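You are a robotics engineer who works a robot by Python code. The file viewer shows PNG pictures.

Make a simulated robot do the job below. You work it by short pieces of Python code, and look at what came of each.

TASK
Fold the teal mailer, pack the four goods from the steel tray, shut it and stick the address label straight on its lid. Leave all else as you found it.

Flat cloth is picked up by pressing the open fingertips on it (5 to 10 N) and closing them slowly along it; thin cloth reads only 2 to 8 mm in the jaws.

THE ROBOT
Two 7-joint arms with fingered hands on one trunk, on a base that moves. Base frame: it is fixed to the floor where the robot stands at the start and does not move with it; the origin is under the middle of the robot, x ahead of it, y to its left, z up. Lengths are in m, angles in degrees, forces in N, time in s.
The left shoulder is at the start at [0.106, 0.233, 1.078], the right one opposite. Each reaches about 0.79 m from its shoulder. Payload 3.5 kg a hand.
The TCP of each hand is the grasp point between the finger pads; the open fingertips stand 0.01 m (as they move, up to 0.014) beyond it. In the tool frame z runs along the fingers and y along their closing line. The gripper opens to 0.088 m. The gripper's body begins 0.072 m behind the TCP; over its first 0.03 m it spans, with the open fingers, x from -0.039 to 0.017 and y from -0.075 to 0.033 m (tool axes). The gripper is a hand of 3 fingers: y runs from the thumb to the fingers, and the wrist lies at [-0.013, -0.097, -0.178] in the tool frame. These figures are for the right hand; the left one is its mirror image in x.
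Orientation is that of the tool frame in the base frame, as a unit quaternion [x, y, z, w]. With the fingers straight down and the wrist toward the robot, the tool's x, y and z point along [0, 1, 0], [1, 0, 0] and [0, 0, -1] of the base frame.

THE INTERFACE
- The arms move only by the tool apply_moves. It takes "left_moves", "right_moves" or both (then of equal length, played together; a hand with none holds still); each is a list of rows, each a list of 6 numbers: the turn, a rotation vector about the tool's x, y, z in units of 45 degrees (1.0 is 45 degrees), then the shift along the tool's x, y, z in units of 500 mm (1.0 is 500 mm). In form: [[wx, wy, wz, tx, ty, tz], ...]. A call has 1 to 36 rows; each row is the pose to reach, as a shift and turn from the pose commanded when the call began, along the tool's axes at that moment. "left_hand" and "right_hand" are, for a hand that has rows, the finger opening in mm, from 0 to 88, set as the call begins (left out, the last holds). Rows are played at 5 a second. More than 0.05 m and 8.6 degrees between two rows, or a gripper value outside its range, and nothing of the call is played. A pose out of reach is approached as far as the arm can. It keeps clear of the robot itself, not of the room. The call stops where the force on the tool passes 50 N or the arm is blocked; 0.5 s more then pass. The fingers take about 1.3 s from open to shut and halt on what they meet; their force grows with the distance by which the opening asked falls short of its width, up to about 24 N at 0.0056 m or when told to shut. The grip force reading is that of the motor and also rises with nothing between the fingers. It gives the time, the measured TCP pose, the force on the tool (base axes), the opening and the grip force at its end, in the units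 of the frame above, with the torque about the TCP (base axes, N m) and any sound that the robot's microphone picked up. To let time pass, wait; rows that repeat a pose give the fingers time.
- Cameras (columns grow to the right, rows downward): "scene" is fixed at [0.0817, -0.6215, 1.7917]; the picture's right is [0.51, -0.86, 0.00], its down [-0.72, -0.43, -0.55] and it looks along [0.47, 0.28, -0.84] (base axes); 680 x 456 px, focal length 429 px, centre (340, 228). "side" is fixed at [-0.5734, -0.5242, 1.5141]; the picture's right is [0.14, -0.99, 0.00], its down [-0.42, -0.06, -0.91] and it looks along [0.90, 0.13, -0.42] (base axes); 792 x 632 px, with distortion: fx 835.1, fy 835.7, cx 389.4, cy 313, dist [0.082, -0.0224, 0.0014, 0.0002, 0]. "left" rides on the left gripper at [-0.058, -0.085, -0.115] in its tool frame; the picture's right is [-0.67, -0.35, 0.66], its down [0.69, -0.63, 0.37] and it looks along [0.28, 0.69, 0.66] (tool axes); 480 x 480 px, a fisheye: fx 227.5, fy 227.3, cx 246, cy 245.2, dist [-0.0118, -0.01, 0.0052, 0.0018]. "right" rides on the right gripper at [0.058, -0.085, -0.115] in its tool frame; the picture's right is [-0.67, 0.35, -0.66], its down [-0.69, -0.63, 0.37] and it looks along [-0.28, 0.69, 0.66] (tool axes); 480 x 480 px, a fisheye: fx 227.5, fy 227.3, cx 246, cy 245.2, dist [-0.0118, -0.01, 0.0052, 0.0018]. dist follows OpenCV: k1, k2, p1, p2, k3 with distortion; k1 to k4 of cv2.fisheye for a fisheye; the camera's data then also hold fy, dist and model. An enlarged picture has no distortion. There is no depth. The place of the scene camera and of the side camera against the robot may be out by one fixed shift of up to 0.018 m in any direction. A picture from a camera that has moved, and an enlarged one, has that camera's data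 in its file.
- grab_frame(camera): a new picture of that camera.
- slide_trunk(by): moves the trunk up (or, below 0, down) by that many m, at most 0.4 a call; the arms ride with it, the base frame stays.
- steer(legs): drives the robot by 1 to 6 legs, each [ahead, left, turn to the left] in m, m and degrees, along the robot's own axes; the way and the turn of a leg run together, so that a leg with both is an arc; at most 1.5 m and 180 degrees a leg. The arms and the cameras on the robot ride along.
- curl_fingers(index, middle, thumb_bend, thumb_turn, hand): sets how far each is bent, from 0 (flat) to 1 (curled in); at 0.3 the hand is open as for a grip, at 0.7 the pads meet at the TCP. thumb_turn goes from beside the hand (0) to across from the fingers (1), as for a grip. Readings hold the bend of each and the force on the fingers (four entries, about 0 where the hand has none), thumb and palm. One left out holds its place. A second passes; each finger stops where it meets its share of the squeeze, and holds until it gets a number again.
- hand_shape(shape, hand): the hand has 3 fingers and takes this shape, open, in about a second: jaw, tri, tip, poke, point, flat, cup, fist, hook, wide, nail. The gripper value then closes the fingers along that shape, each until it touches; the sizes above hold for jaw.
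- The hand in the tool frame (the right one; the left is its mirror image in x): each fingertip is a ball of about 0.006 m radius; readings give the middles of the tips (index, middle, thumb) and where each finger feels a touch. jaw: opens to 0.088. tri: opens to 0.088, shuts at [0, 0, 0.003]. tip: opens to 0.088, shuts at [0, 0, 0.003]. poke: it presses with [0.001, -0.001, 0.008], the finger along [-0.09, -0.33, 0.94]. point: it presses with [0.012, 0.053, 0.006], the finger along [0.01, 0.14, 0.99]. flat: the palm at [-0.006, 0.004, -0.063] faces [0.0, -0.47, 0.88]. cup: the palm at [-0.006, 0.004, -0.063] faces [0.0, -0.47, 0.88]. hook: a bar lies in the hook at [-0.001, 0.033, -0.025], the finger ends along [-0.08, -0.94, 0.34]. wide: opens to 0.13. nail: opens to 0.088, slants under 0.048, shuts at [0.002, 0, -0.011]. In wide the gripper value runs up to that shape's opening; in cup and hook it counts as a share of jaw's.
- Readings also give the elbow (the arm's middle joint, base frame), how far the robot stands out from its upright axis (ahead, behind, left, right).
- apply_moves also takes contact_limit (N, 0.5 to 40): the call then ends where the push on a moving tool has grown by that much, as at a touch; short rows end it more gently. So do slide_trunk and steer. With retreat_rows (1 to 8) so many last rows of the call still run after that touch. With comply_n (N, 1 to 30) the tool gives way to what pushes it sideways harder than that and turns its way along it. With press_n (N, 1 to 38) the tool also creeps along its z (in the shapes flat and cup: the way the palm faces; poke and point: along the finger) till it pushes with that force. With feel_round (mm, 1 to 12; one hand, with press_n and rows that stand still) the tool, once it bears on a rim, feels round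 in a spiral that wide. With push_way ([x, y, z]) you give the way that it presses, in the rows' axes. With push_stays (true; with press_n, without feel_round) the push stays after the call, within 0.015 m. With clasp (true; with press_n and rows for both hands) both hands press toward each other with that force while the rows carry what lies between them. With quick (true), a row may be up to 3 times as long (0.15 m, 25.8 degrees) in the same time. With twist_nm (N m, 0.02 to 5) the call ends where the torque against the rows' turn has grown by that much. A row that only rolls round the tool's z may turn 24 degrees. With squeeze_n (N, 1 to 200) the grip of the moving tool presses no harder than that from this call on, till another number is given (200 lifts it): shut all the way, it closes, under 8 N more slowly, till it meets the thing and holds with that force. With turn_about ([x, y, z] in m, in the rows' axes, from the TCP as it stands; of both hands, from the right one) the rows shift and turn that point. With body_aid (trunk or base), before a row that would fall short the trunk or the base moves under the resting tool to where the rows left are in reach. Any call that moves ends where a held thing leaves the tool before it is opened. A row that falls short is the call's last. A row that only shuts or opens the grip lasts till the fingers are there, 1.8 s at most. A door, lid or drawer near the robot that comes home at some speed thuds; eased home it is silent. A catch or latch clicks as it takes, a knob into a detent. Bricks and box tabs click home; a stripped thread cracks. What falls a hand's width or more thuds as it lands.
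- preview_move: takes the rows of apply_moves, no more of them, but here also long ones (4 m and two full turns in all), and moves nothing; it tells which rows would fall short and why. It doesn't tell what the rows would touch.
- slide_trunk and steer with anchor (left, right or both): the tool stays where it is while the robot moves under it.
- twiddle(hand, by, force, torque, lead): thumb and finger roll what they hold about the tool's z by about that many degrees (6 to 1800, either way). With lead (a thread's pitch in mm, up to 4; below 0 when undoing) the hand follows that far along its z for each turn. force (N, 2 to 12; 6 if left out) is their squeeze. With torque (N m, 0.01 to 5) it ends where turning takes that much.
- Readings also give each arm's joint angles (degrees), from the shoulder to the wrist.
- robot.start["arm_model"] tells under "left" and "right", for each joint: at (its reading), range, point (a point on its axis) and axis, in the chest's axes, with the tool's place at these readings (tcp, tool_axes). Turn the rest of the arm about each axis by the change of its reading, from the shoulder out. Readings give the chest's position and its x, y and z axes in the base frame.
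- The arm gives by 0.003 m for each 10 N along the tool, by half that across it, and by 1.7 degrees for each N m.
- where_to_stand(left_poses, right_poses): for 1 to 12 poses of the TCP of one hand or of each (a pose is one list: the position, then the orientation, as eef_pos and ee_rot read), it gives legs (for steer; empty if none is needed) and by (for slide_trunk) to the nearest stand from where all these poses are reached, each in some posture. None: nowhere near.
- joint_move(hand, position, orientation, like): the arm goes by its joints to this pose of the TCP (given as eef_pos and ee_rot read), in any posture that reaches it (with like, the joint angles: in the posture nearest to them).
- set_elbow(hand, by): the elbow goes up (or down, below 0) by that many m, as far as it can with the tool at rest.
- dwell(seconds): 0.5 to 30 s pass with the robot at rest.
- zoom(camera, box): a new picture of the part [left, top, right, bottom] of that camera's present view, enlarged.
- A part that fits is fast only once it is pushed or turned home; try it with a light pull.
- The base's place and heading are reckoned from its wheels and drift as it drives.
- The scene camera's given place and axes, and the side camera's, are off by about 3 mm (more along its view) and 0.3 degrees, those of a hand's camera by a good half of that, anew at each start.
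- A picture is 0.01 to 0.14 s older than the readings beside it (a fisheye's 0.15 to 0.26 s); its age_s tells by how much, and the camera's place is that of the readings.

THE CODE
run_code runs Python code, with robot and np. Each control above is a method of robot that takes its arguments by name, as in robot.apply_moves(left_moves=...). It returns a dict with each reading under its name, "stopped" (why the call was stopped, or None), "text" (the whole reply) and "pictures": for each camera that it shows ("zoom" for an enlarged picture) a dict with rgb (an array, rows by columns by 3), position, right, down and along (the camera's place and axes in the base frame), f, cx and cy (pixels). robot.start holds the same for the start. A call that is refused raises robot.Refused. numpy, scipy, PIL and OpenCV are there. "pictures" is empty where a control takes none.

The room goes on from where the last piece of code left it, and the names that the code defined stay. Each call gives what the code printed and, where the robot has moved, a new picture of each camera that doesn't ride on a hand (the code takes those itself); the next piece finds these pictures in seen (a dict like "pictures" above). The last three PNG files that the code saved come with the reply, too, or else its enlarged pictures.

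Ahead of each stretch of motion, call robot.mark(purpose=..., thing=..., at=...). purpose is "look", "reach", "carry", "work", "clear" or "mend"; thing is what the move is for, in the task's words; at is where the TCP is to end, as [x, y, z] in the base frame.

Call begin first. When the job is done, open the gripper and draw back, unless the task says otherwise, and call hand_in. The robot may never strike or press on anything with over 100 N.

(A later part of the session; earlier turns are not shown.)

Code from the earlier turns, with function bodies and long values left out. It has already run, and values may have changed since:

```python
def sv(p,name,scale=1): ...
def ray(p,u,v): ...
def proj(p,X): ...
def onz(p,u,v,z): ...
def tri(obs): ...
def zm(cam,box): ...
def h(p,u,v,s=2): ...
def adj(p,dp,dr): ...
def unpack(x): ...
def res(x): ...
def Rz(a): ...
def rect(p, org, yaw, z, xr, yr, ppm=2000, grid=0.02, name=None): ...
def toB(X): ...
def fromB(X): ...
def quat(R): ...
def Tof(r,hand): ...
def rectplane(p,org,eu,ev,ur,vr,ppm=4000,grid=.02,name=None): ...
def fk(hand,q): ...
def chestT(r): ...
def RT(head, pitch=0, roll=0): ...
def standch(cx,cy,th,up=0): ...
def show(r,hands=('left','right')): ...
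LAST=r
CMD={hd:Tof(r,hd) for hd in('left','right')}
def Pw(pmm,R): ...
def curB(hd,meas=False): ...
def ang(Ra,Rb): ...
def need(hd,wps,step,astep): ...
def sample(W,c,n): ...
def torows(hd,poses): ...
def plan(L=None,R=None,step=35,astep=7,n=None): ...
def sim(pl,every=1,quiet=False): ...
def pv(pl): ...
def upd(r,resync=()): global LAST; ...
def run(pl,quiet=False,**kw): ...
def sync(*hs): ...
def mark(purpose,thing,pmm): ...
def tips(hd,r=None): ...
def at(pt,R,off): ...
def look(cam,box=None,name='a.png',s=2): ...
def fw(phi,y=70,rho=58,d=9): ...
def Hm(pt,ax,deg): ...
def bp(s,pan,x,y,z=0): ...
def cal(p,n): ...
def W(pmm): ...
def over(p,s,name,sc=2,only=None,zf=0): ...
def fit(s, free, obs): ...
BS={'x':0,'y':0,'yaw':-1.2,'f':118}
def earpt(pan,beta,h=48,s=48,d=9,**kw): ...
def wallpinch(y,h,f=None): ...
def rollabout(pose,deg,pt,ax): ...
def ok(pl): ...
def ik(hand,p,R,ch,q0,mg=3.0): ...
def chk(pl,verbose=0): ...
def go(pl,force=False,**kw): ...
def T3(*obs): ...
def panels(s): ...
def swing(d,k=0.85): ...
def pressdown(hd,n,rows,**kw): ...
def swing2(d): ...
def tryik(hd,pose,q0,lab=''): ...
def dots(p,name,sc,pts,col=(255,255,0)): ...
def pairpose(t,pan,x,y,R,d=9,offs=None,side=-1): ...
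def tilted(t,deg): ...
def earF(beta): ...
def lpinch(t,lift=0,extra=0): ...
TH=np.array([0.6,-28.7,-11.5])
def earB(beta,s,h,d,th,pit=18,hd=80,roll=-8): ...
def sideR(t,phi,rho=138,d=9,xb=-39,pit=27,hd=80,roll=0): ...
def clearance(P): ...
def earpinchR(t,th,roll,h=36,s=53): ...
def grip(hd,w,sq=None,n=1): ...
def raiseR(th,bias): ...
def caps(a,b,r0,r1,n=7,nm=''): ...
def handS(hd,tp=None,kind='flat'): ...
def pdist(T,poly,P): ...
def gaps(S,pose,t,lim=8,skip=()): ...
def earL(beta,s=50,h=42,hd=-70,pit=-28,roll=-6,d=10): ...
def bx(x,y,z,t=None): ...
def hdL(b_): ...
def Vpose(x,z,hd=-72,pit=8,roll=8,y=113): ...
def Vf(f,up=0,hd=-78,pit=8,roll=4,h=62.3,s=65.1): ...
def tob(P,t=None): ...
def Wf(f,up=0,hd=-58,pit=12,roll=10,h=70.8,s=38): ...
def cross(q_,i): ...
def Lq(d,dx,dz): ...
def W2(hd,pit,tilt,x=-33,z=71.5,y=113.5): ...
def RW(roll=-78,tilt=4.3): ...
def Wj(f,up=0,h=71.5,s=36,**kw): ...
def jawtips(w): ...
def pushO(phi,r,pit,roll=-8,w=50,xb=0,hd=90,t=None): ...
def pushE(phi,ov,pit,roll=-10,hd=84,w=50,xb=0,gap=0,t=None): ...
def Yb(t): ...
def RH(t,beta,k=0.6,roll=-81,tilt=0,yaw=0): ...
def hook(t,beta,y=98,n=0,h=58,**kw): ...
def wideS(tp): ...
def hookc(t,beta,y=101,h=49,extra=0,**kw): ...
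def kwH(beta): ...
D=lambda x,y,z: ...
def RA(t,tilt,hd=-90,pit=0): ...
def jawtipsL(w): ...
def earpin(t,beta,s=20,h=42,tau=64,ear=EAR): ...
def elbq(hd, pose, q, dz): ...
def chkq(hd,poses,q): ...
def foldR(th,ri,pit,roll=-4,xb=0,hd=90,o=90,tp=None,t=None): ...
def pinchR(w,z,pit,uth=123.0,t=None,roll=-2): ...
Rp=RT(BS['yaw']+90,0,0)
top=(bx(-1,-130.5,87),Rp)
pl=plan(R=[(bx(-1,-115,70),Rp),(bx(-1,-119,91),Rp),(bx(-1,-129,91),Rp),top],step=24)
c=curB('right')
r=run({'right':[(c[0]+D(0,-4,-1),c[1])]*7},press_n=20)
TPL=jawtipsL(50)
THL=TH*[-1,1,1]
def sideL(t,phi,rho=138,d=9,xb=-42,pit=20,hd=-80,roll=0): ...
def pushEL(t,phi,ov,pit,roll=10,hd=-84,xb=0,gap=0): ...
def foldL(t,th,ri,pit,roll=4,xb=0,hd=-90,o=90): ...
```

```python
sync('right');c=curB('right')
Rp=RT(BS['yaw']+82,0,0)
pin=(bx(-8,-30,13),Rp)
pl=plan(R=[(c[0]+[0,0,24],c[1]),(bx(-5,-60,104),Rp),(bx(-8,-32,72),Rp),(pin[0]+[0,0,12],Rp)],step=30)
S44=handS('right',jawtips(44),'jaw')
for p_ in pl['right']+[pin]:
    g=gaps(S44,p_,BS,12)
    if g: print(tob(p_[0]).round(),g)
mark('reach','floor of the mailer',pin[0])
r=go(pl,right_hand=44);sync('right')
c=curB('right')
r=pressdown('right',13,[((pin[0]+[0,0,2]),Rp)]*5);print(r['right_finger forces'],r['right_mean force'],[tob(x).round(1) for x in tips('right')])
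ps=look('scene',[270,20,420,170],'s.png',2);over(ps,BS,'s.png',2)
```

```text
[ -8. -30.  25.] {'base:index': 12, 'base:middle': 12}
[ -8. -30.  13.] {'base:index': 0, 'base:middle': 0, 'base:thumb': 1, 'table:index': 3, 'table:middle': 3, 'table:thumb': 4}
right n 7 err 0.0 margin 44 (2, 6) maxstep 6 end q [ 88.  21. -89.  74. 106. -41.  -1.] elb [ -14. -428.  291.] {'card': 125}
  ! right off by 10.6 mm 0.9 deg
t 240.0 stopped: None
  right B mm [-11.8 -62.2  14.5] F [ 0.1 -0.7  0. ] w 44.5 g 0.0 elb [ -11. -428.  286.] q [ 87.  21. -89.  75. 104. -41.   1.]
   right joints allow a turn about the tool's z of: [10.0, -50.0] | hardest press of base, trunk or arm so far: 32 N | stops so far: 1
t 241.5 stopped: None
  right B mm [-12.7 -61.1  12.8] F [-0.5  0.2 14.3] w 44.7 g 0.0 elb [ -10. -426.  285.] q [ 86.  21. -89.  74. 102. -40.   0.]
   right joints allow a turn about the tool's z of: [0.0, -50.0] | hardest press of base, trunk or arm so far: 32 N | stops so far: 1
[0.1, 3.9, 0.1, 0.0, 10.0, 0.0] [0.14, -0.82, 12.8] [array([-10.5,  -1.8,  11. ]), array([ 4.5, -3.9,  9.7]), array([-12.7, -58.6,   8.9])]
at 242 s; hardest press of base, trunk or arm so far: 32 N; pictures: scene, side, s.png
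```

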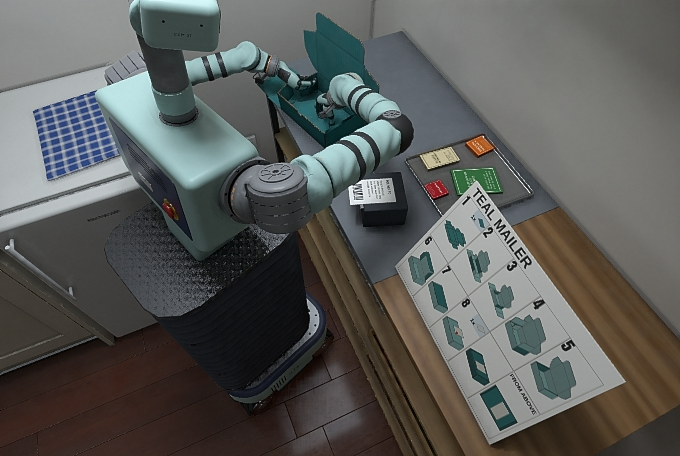

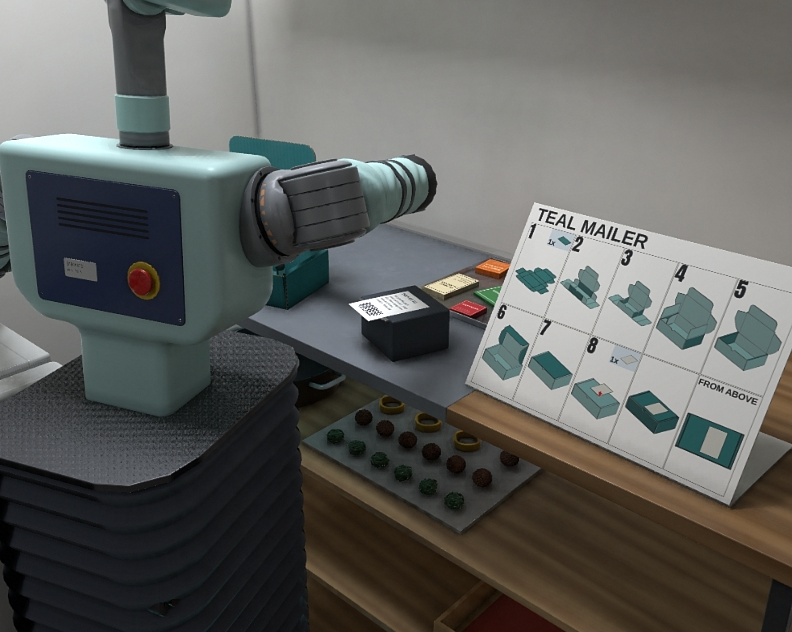

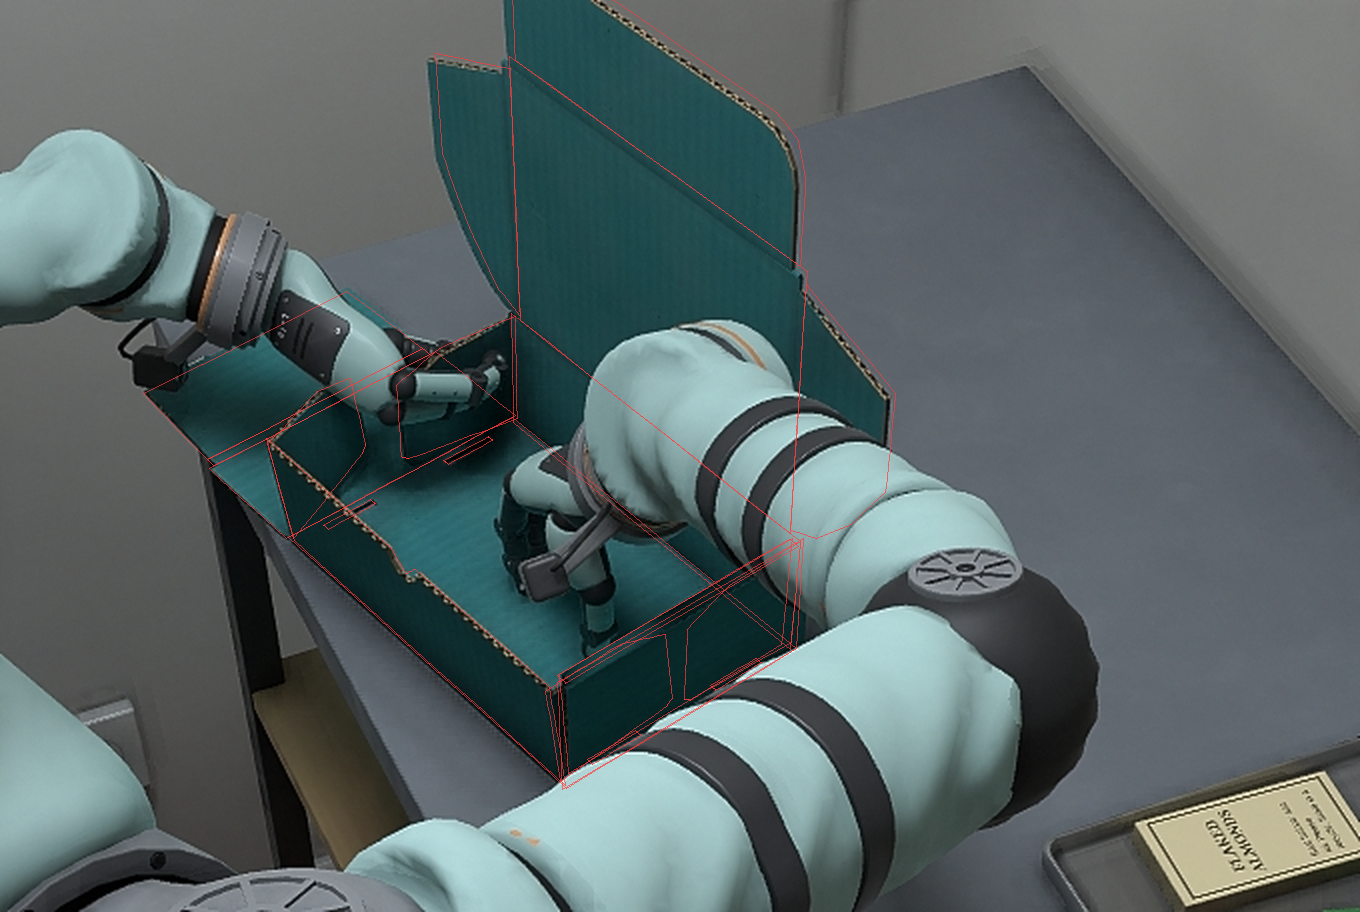

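```python
BS.update(x=-13.5,y=-31.5)
c=curB('left');m=curB('left',True);cr=curB('right')
B3=dict(BS,x=BS['x']-27,y=BS['y']-32)
TPL=jawtipsL(56);S56L=handS('left',TPL,'jaw')
R1=rollabout((m[0],m[1]),12,m[0],Yb(BS))[1]
preL=(bx(-8,192,100,B3),RT(BS['yaw']-86,12,10))
pl=plan(L=[(m[0]+D(-14,0,24),R1),(m[0]+D(-36,6,58),rollabout(m,28,m[0],Yb(BS))[1]),preL],step=22,astep=8)
pl['left']=[(c[0]+[0,0,4],c[1]),(c[0]+[0,0,6],c[1])]+pl['left'];n=len(pl['left'])
fr=np.clip((np.arange(n)+1-5)/(n-6),0,1)
pl['right']=[(cr[0]+np.array([-27,-32,0])*f,cr[1]) for f in fr]
for p_,f in zip(pl['left'],fr): print(tob(p_[0]).round(),gaps(S56L,p_,dict(BS,x=BS['x']-27*f,y=BS['y']-32*f,b=85,ebL=76),8))
mark('clear','back-left ear of the mailer',preL[0])
r=go(pl,left_hand=56);print(r['right_finger forces'],r['left_fingertips'])
BS.update(B3);BS.update(b=84,ebL=76)
ps=look('scene',[270,20,420,170],'s.png',2);over(ps,BS,'s.png',2)
ql=look('left',None,'l.png');over(ql,BS,'l.png',2)
```

```text
[ 50. 109.  41.] {'efL:thumb': 5, 'efL:palm': -2}
[ 50. 109.  43.] {'efL:thumb': 6, 'efL:palm': -1}
[ 42. 110.  56.] {}
[ 33. 112.  73.] {}
[ 23. 114.  88.] {}
[ 12. 119. 101.] {}
[ -1. 131. 101.] {}
[-15. 144. 100.] {}
[-29. 156. 100.] {}
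[-43. 168. 100.] {}
left n 10 err 0.0 margin 14 (5, 9) maxstep 12 end q [ 39.  77. -36.  92. 150. -76. -64.] elb [-446.  212.  279.] {'fridge': 118}
right n 10 err 0.0 margin 44 (2, 1) maxstep 4 end q [ 87.  27. -92.  87.  93. -37.  11.] elb [  -5. -455.  296.] {}
  ! right off by 2.7 mm 0.2 deg
t 244.2 stopped: None
  left B mm [-98.1 121.1 101. ] F [-0.5  0.2  0.8] w 55.3 g 0.1 elb [-447.  211.  283.] q [ 39.  79. -36.  94. 151. -74. -65.]
  right B mm [-39.3 -90.5  12.5] F [ 2.4  3.7 14. ] w 44.3 g 0.1 elb [   1. -457.  297.] q [ 88.  28. -93.  89.  91. -37.  14.]
   left joints allow a turn about the tool's z of: [190.0, -50.0] | right joints allow a turn about the tool's z of: [0.0, 0.0] | hardest press of base, trunk or arm so far: 32 N | stops so far: 1
[3.2, 4.2, 0.0, 0.1, 6.6, 0.1] [[-0.0052, 0.034, 0.0029], [0.0088, 0.0335, 0.003], [-0.0005, -0.0347, 0.0026]]
at 244 s; hardest press of base, trunk or arm so far: 32 N; pictures: scene, side, s.png, l.png
```

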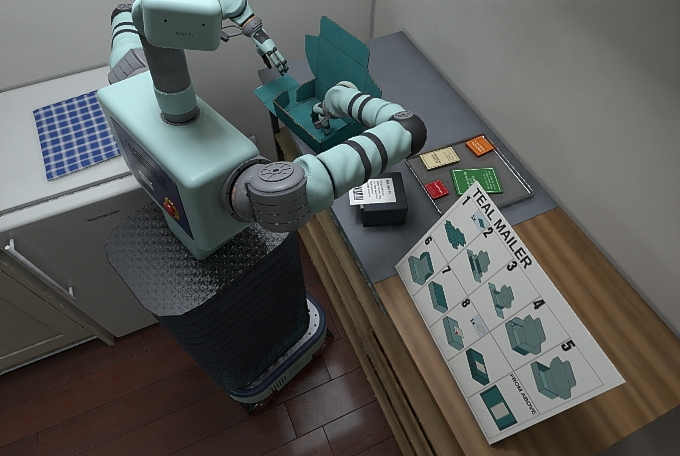

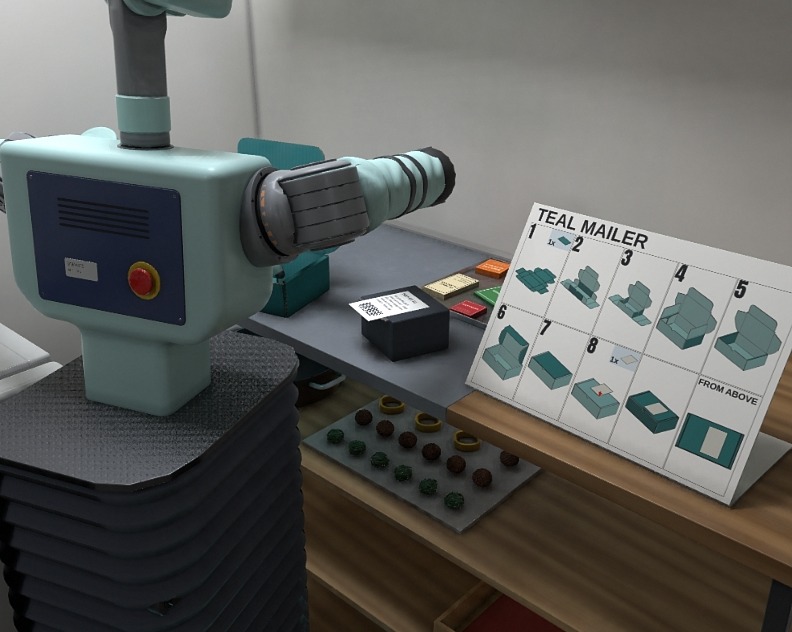

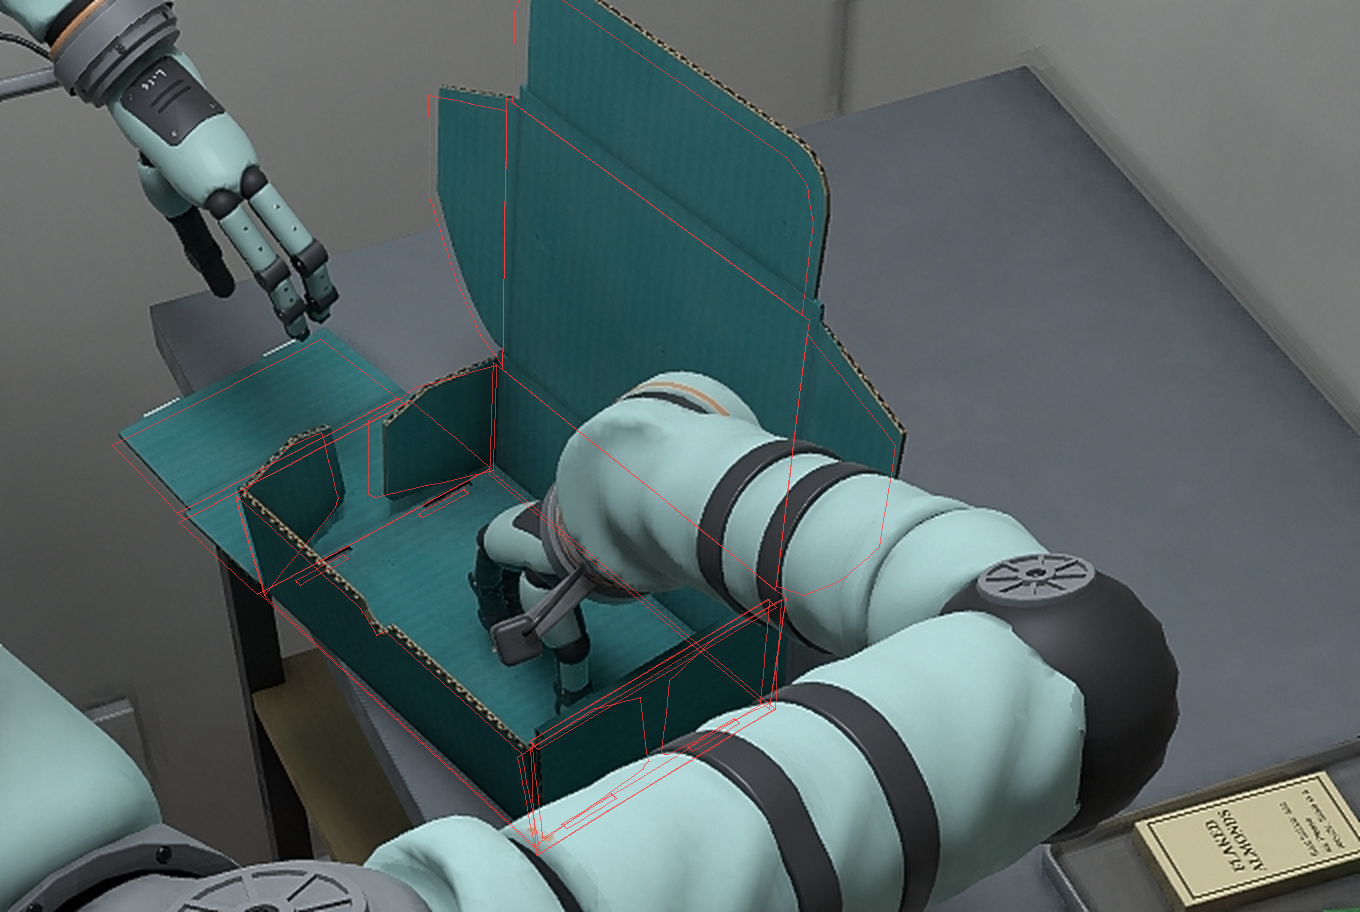

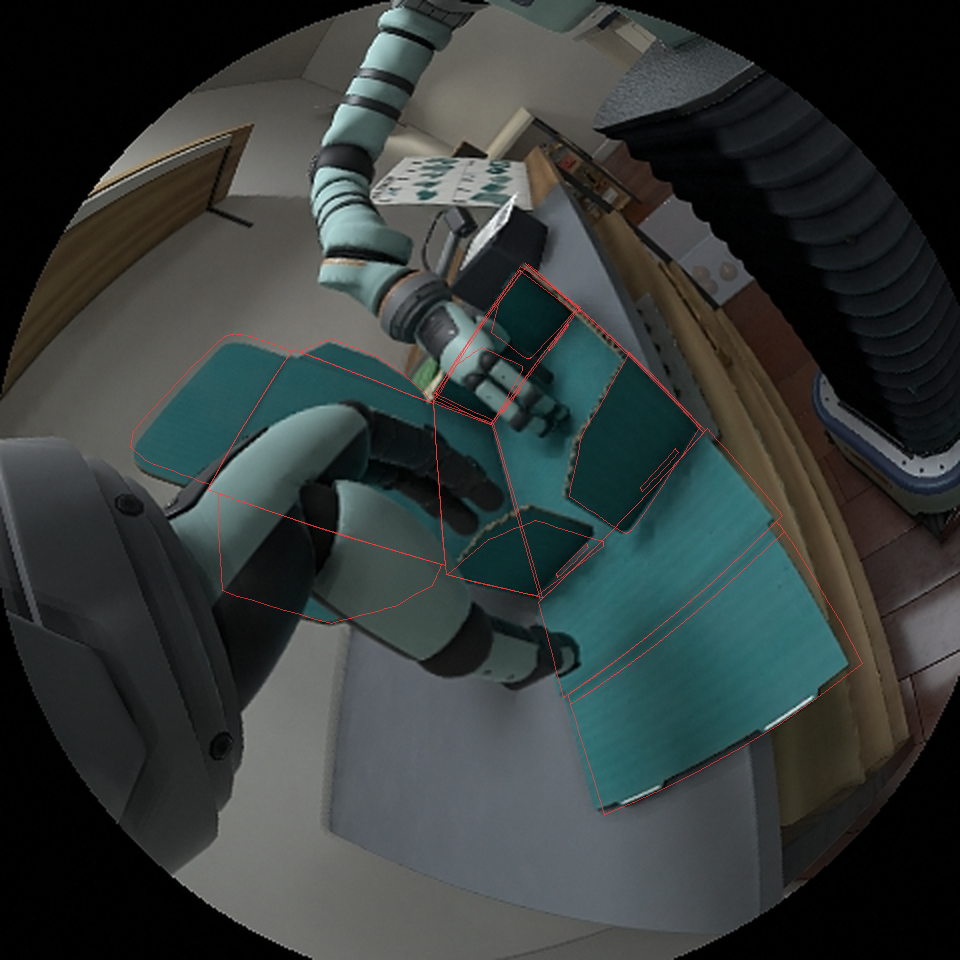

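```python
t=dict(BS)
obs=[(ql,2,'iL',-69,260,0,848,662),(ql,2,'iL',68.5,260,0,600,809),(ql,2,'oL',-76,186.5,0,775,516),(ql,2,'oL',-76,115.5,0,702,430),(ql,2,'f',-144.5,113,-1.5,626,355),(ql,2,'efL',-126,184,-1.5,570,495),(ql,2,'efL',-81,184,-1.5,627,531),(ql,2,'ebL',125,184,-1.5,530,507),(ql,2,'ebL',80,184,-1.5,594,527),(ql,2,'b',142.5,113,-1.5,446,575),(ql,2,'dL',207,166,0,331,624),(ql,2,'b',75.5,-111.5,0,493,422)]
fit(t,['x','y','yaw','f','b','efL','ebL'],obs);BL_=dict(t)
t=dict(BS)
obs=[(ps,2,'iL',-69,260,0,120,434),(ps,2,'iL',68.5,260,0,322,329),(ps,2,'oL',-76,186.5,0,185,511),(ps,2,'f',-144.5,113,-1.5,243,490),(ps,2,'efL',-126,184,-1.5,328,428),(ps,2,'ebL',125,184,-1.5,386,421),(ps,2,'b',142.5,113,-1.5,498,355),(ps,2,'dL',261,166,0,440,88),(ps,2,'dR',261,-166,0,904,432),(ps,2,'f',-144.5,-113,-1.5,527,748),(ps,2,'b',75.5,113,0,493,468)]
fit(t,['x','y','yaw','f','b','efL','ebL','lid'],obs)
for u in(BL_,t):
    for k,X in(('efL',-78),('ebL',77)):
        P=tob(bp(u,k,X,180,-3),u);print(k,P.round(1),np.degrees(np.arctan2(P[2]-3,P[1]-115.5)).round())
```

```text
{'x': -39.3, 'y': -66.4, 'yaw': 15.0, 'f': 84.2, 'b': 82.9, 'efL': 68.7, 'ebL': 84.0} res [2.2 0.8 0.5 1.1 2.4 1.5 2.1 1.1 0.8 2.  1.5 0.5]
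{'x': -36.4, 'y': -59.0, 'yaw': 15.4, 'f': 85.2, 'b': 83.3, 'efL': 71.1, 'ebL': 86.4, 'lid': 0.9} res [2.2 2.6 1.9 1.9 1.3 1.4 1.9 1.  1.  1.7 1.6]
efL [-13.3 138.7  11.2] 20.0
ebL [  8.4 121.5  12.7] 58.0
efL [-12.1 136.1  10.3] 19.0
ebL [  8.  118.7  12.3] 71.0
at 244 s; hardest press of base, trunk or arm so far: 32 N; pictures: none, as the robot has not moved
```

```python
BS.update(x=-38,y=-62.5,yaw=15.2,f=84.5,b=83,efL=70,ebL=85,lid=1)
TPL=np.array(LAST['left_fingertips'])*1000;S56L=handS('left',TPL,'jaw');FL_=TPL[:2].mean(0)
Rd=RT(BS['yaw']-84,10,8)
def thumbL(t,phi,rho,d,xb=-45,pit=24,hd=-80,roll=8):
    u=dict(t,oL=phi);return at(bp(u,'oL',xb,115.5+rho,-1.5-d),RT(u['yaw']+hd,pit,roll),TPL[2])
h0=thumbL(BS,0,164,12)
wp=[at(bx(-26,158,52),Rd,FL_),at(bx(-24,138,42),Rd,FL_),at(bx(-22,110,42),Rd,FL_),at(bx(-25,150,46),Rd,FL_),(h0[0]+[0,0,34],h0[1]),h0]
pl=plan(L=wp[:3],step=20);n1=len(pl['left']);old=CMD['left'];CMD['left']=Pw(*wp[2]);p2=plan(L=wp[3:],step=24);CMD['left']=old
pl['left']+=[wp[2]]+p2['left']
for p_ in pl['left']: print(tob(p_[0]).round(),gaps(S56L,p_,BS,6))
mark('work','front-left ear of the mailer',wp[2][0])
r=go({'left':pl['left'][:n1+1]},quiet=True)
mark('reach','left side wall of the mailer',h0[0])
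r=go({'left':pl['left'][n1+1:]});show(r,('right',));print([tob(x).round(1) for x in tips('left')],r['left_finger forces'])
BS['efL']=80
ps=look('scene',[270,20,420,170],'s.png',2);over(ps,BS,'s.png',2)
ql=look('left',None,'l.png');over(ql,BS,'l.png',2)
```

```text
[-18. 192.  84.] {}
[-24. 191.  67.] {}
[-31. 191.  51.] {}
[-30. 178.  42.] {'efL:index': 5, 'efL:middle': 2}
[-29. 161.  39.] {'efL:index': -8, 'efL:middle': -5}
[-28. 143.  39.] {'efL:index': 4}
[-28. 143.  39.] {'efL:index': 4}
[-29. 167.  41.] {'efL:index': -6, 'efL:middle': -7}
[-32. 190.  42.] {}
[-35. 213.  42.] {}
[-38. 236.  41.] {}
[-40. 249.  30.] {}
[-40. 249.   6.] {'table:thumb': -17}
left n 7 err 0.0 margin 15 (5, 0) maxstep 3 end q [ 37.  74. -42. 100. 136. -63. -61.] elb [-440.  209.  251.] {}
left n 6 err 0.0 margin 3 (5, 4) maxstep 8 end q [ 22.  67. -25.  75. 160. -85. -79.] elb [-474.  194.  205.] {}
Traceback (most recent call last):
  File "code173", line 14, in <module>
    r=go({'left':pl['left'][n1+1:]});show(r,('right',));print([tob(x).round(1) for x in tips('left')],r['left_finger forces'])
  File "code34", line 37, in go
    assert (g or force) and o,'check failed'
           ^^^^^^^^^^^^^^^^^^
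AssertionError: check failed
at 246 s; hardest press of base, trunk or arm so far: 32 N; pictures: scene, side
```

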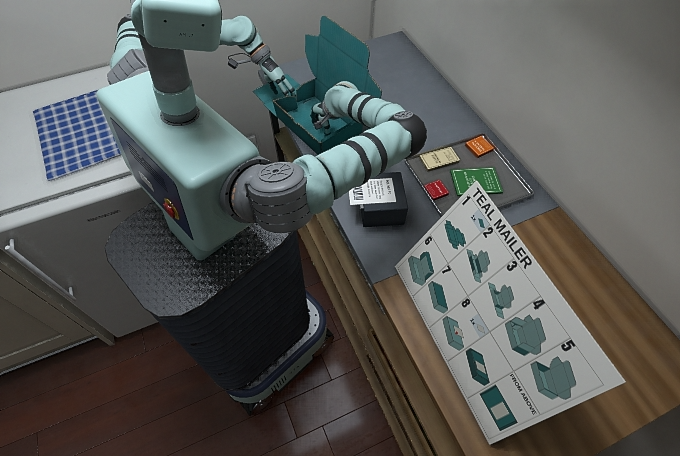

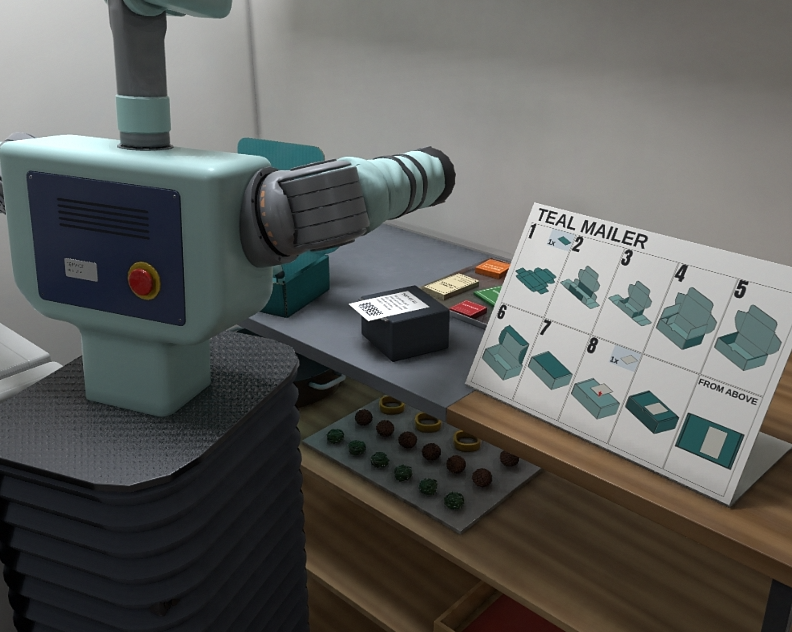

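```python
show(LAST,('left',))
ps=look('scene',[270,20,420,170],'s.png',2)
def thumbL(t,phi,rho,d,xb=-45,pit=23,hd=-74,roll=8):
    u=dict(t,oL=phi);return at(bp(u,'oL',xb,115.5+rho,-1.5-d),RT(u['yaw']+hd,pit,roll),TPL[2])
h0=thumbL(BS,0,164,12)
pl=plan(L=[at(bx(-25,150,46),Rd,FL_),(h0[0]+[0,0,34],h0[1]),h0],step=24)
chk(pl);q=elbq('left',curB('left'),LAST['left_joint angles'],-45);chkq('left',pl['left'],q);print(ok(pl))
```

```text
t 246.1 stopped: None
  left B mm [-102.6   68.8   38.7] F [-0.2  0.7  0.2] w 55.3 g 0.0 elb [-443.  208.  257.] q [ 37.  75. -42. 101. 137. -62. -62.]
   left joints allow a turn about the tool's z of: [200.0, -40.0] | hardest press of base, trunk or arm so far: 32 N | stops so far: 1
left n 6 err 0.0 margin 3 (5, 4) maxstep 7 end q [ 21.  72. -29.  79. 160. -73. -82.] elb [-486.  200.  221.] {}
   0 [-110.   91.   41.] [ 28.  67. -25.  97. 133. -77. -55.] [-454.  198.  213.]
   3 [-134.  157.   40.] [ 18.  68. -14.  86. 148. -80. -67.] [-491.  193.  205.]
left n 6 err 0.0 margin 14 (5, 4) maxstep 5 end q [ 16.  63. -14.  79. 149. -82. -72.] elb [-489.  184.  183.] {}
True
at 246 s; hardest press of base, trunk or arm so far: 32 N; pictures: scene, side, s.png
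```

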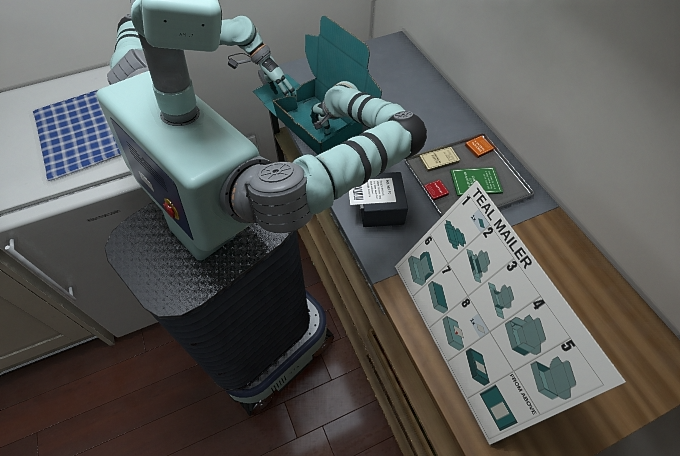

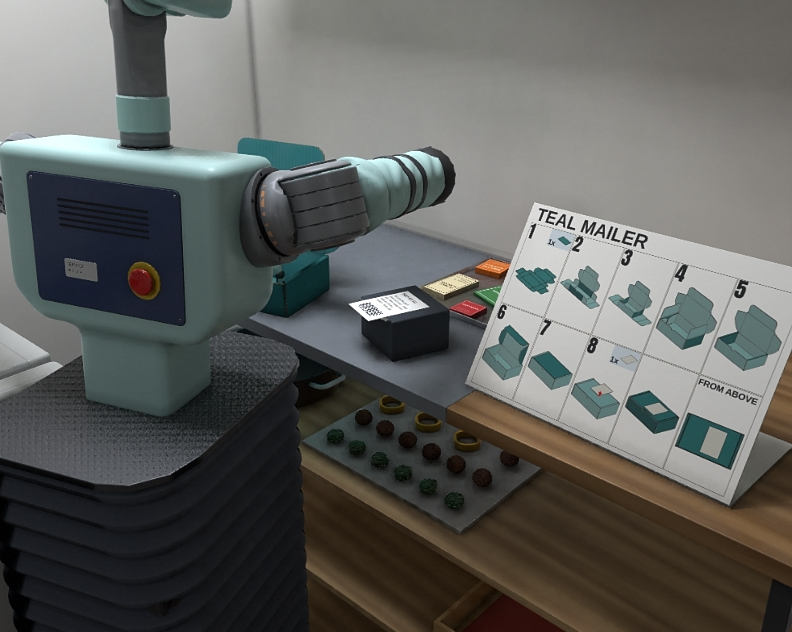

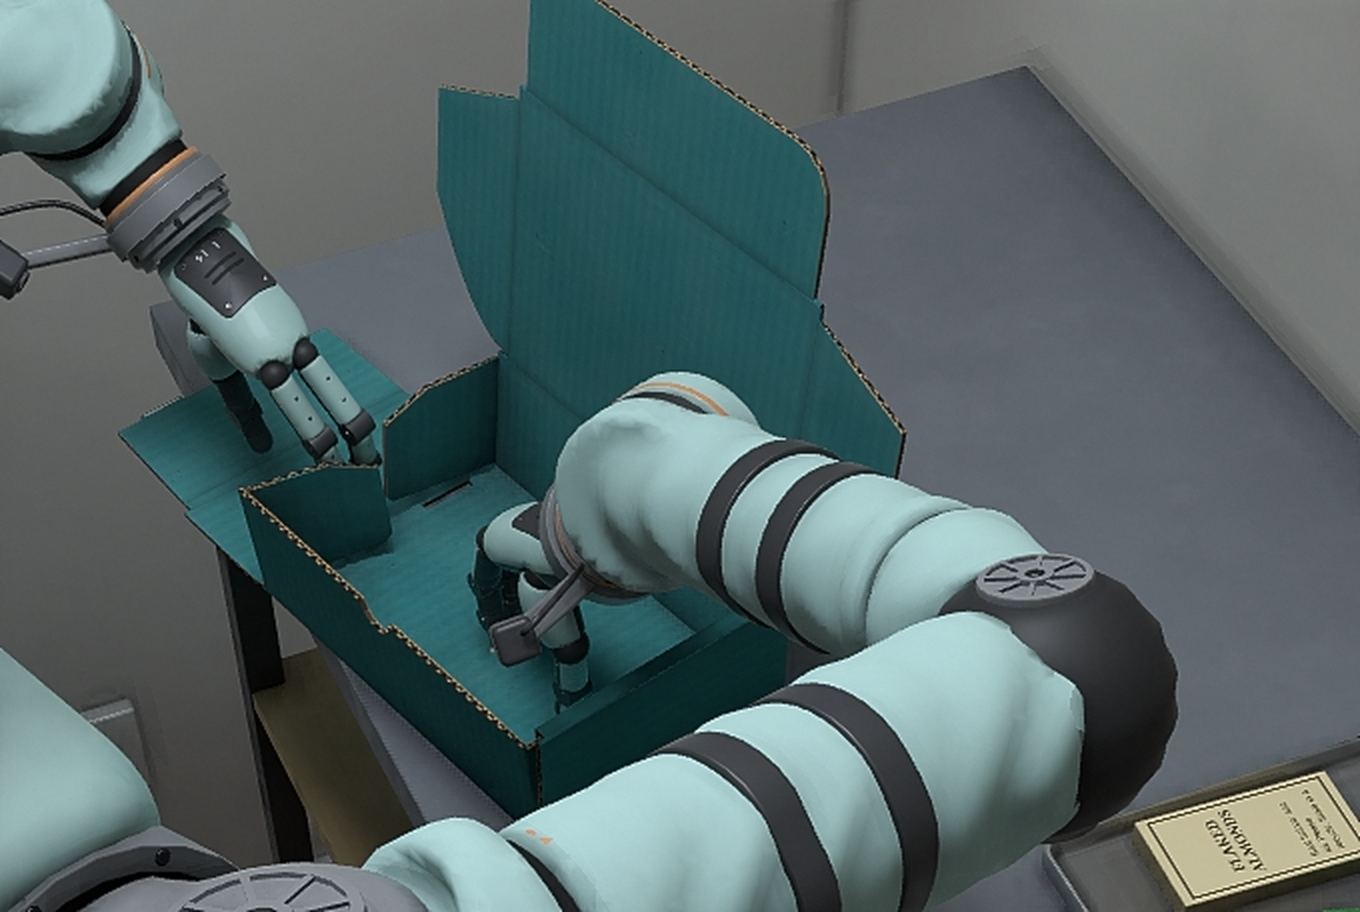

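```python
def thumbL(t,phi,rho,d,xb=-45,pit=23,hd=-79,roll=8):
    u=dict(t,oL=phi);return at(bp(u,'oL',xb,115.5+rho,-1.5-d),RT(u['yaw']+hd,pit,roll),TPL[2])
h0=thumbL(BS,0,162,11)
pl=plan(L=[at(bx(-25,150,46),Rd,FL_),(h0[0]+[0,0,34],h0[1]),h0],step=24)
r=go(pl,force=True);show(r,('right',));print([tob(x).round(1) for x in tips('left')],r['left_finger forces'])
BS['efL']=82
ps=look('scene',[255,30,405,180],'s.png',2);over(ps,BS,'s.png',2)
ql=look('left',None,'l.png');over(ql,BS,'l.png',2)
```

```text
left n 6 err 0.0 margin 3 (5, 4) maxstep 8 end q [ 23.  69. -27.  77. 160. -81. -81.] elb [-476.  198.  214.] {}
  ! left off by 3.1 mm 0.4 deg
t 248.5 stopped: None
  left B mm [-137.8  165.6    8.1] F [ 0.4  0.5 -0.4] w 55.3 g 0.2 elb [-476.  187.  196.] q [ 19.  66. -20.  77. 155. -84. -76.]
   left joints allow a turn about the tool's z of: [170.0, -70.0] | hardest press of base, trunk or arm so far: 32 N | stops so far: 1
t 248.5 stopped: None
  right B mm [-39.4 -90.4  10.9] F [ 0.6  2.1 14.5] w 44.2 g 0.1 elb [   0. -452.  301.] q [ 88.  27. -93.  88.  91. -37.  14.]
   left joints allow a turn about the tool's z of: [170.0, -70.0] | hardest press of base, trunk or arm so far: 32 N | stops so far: 1
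[array([-35.1, 213.3,  18.1]), array([-21.7, 217.1,  19.7]), array([-42.4, 276.6,  -8. ])] [0.1, 0.0, 0.1, 0.0, 0.0, 0.0]
at 249 s; hardest press of base, trunk or arm so far: 32 N; pictures: scene, side, s.png, l.png
```

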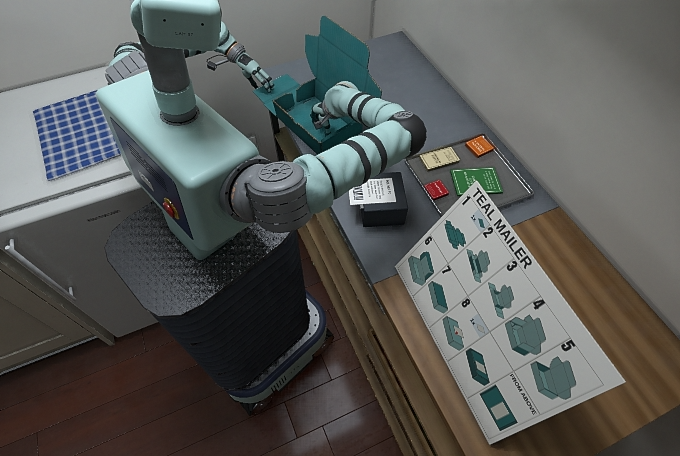

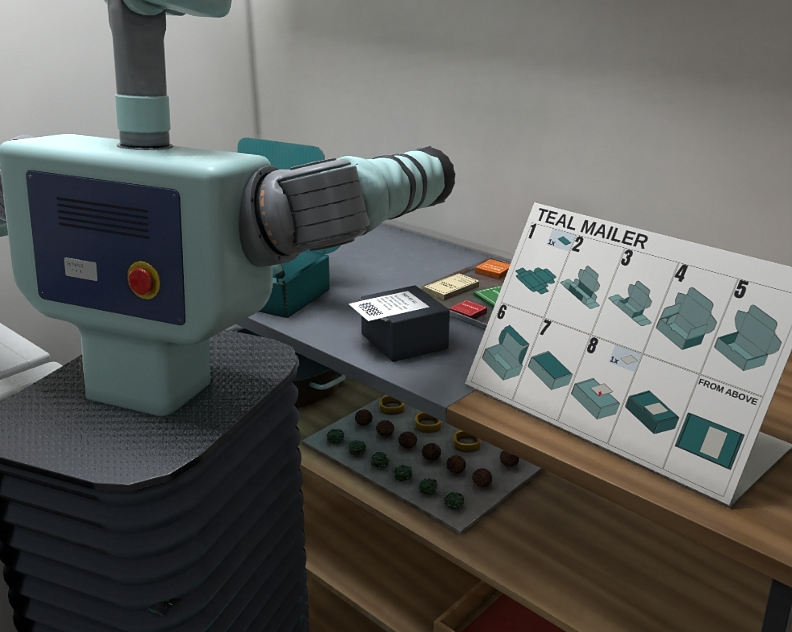

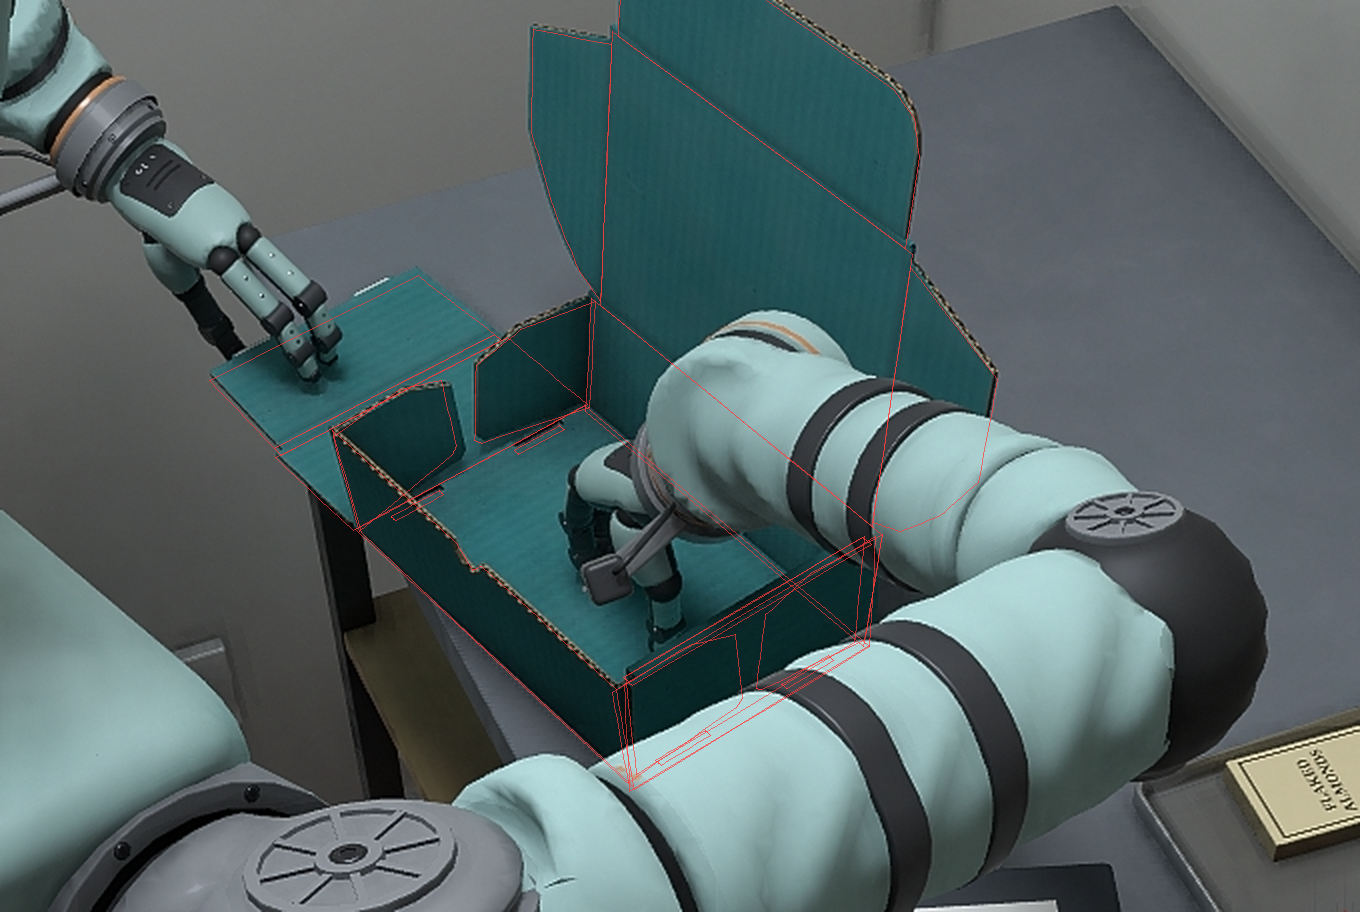

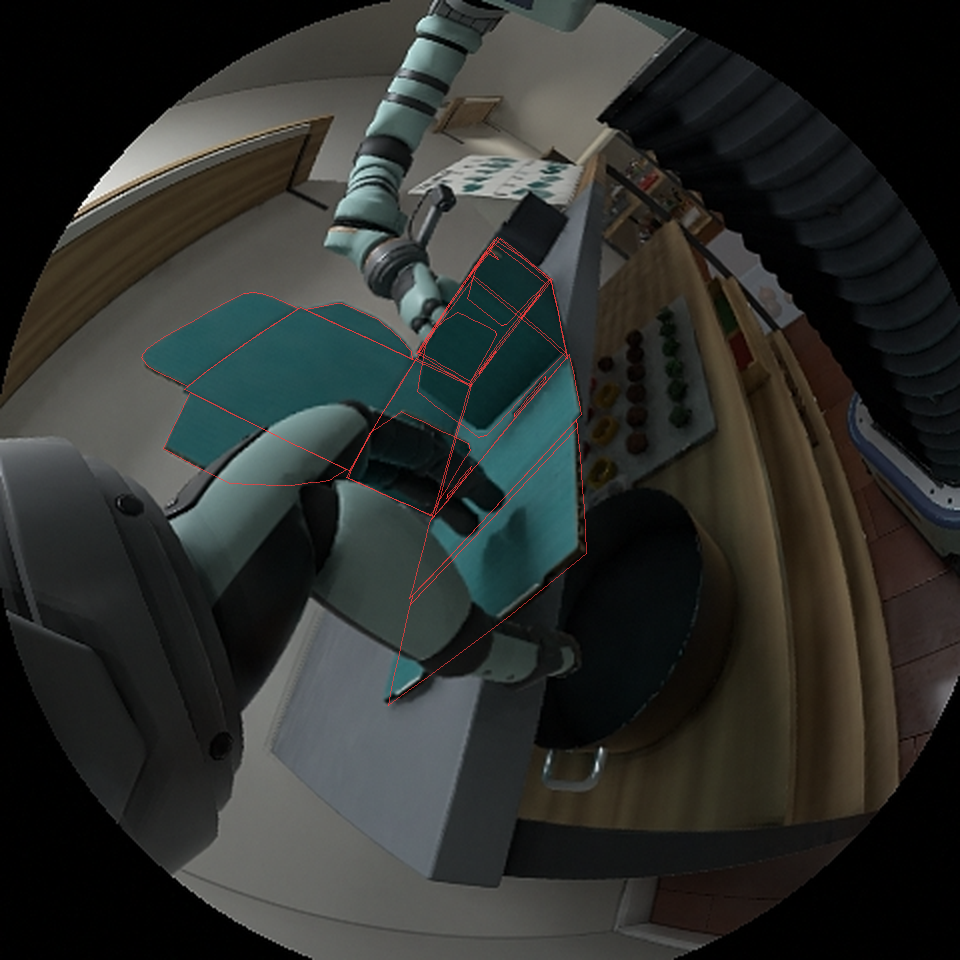

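```python
BS.update(efL=86)
A=[thumbL(BS,phi,rho,d,pit=pit,hd=hd,xb=xb) for phi,rho,d,pit,hd,xb in[(0,148,12,23,-79,-45),(1,139,12,23,-79,-45),(7,138,12,23,-79,-45),(16,137,11,22,-80,-45),(27,136,10,21,-81,-45),(39,135,9,19,-82,-45),(51,134,8,17,-83,-45),(63,133,8,16,-84,-45),(74,132,8,15,-85,-45),(84,131,8,14,-86,-45)]]
mark('work','left side wall of the mailer',A[-1][0])
r=go({'left':A},force=True);show(r,('right',));print([tob(x).round(1) for x in tips('left')],r['left_finger forces'])
BS['oL']=84
ps=look('scene',[255,30,405,180],'s.png',2);over(ps,BS,'s.png',2)
```

```text
left n 10 err 0.0 margin 11 (5, 0) maxstep 5 end q [ 37.  75. -27. 111. 139. -71. -43.] elb [-443.  213.  266.] {}
  ! left off by 3.3 mm 0.2 deg
t 251.0 stopped: None
  left B mm [-103.2   27.5  142.4] F [ 0.3  0.9 -0.6] w 53.6 g 0.0 elb [-443.  208.  257.] q [ 35.  73. -24. 111. 138. -74. -42.]
   left joints allow a turn about the tool's z of: [220.0, -50.0] | hardest press of base, trunk or arm so far: 32 N | stops so far: 1
t 251.0 stopped: None
  right B mm [-39.4 -90.1  11. ] F [ 2.2  2.  14.6] w 44.5 g 0.1 elb [   0. -452.  301.] q [ 88.  27. -93.  88.  91. -37.  14.]
   left joints allow a turn about the tool's z of: [220.0, -50.0] | hardest press of base, trunk or arm so far: 32 N | stops so far: 1
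[array([-41.7,  69.8, 147.1]), array([-28. ,  71.7, 148.8]), array([-41.1, 137.8, 132.1])] [0.0, 0.1, 0.0, 0.0, 0.8, 0.1]
at 251 s; hardest press of base, trunk or arm so far: 32 N; pictures: scene, side, s.png
```

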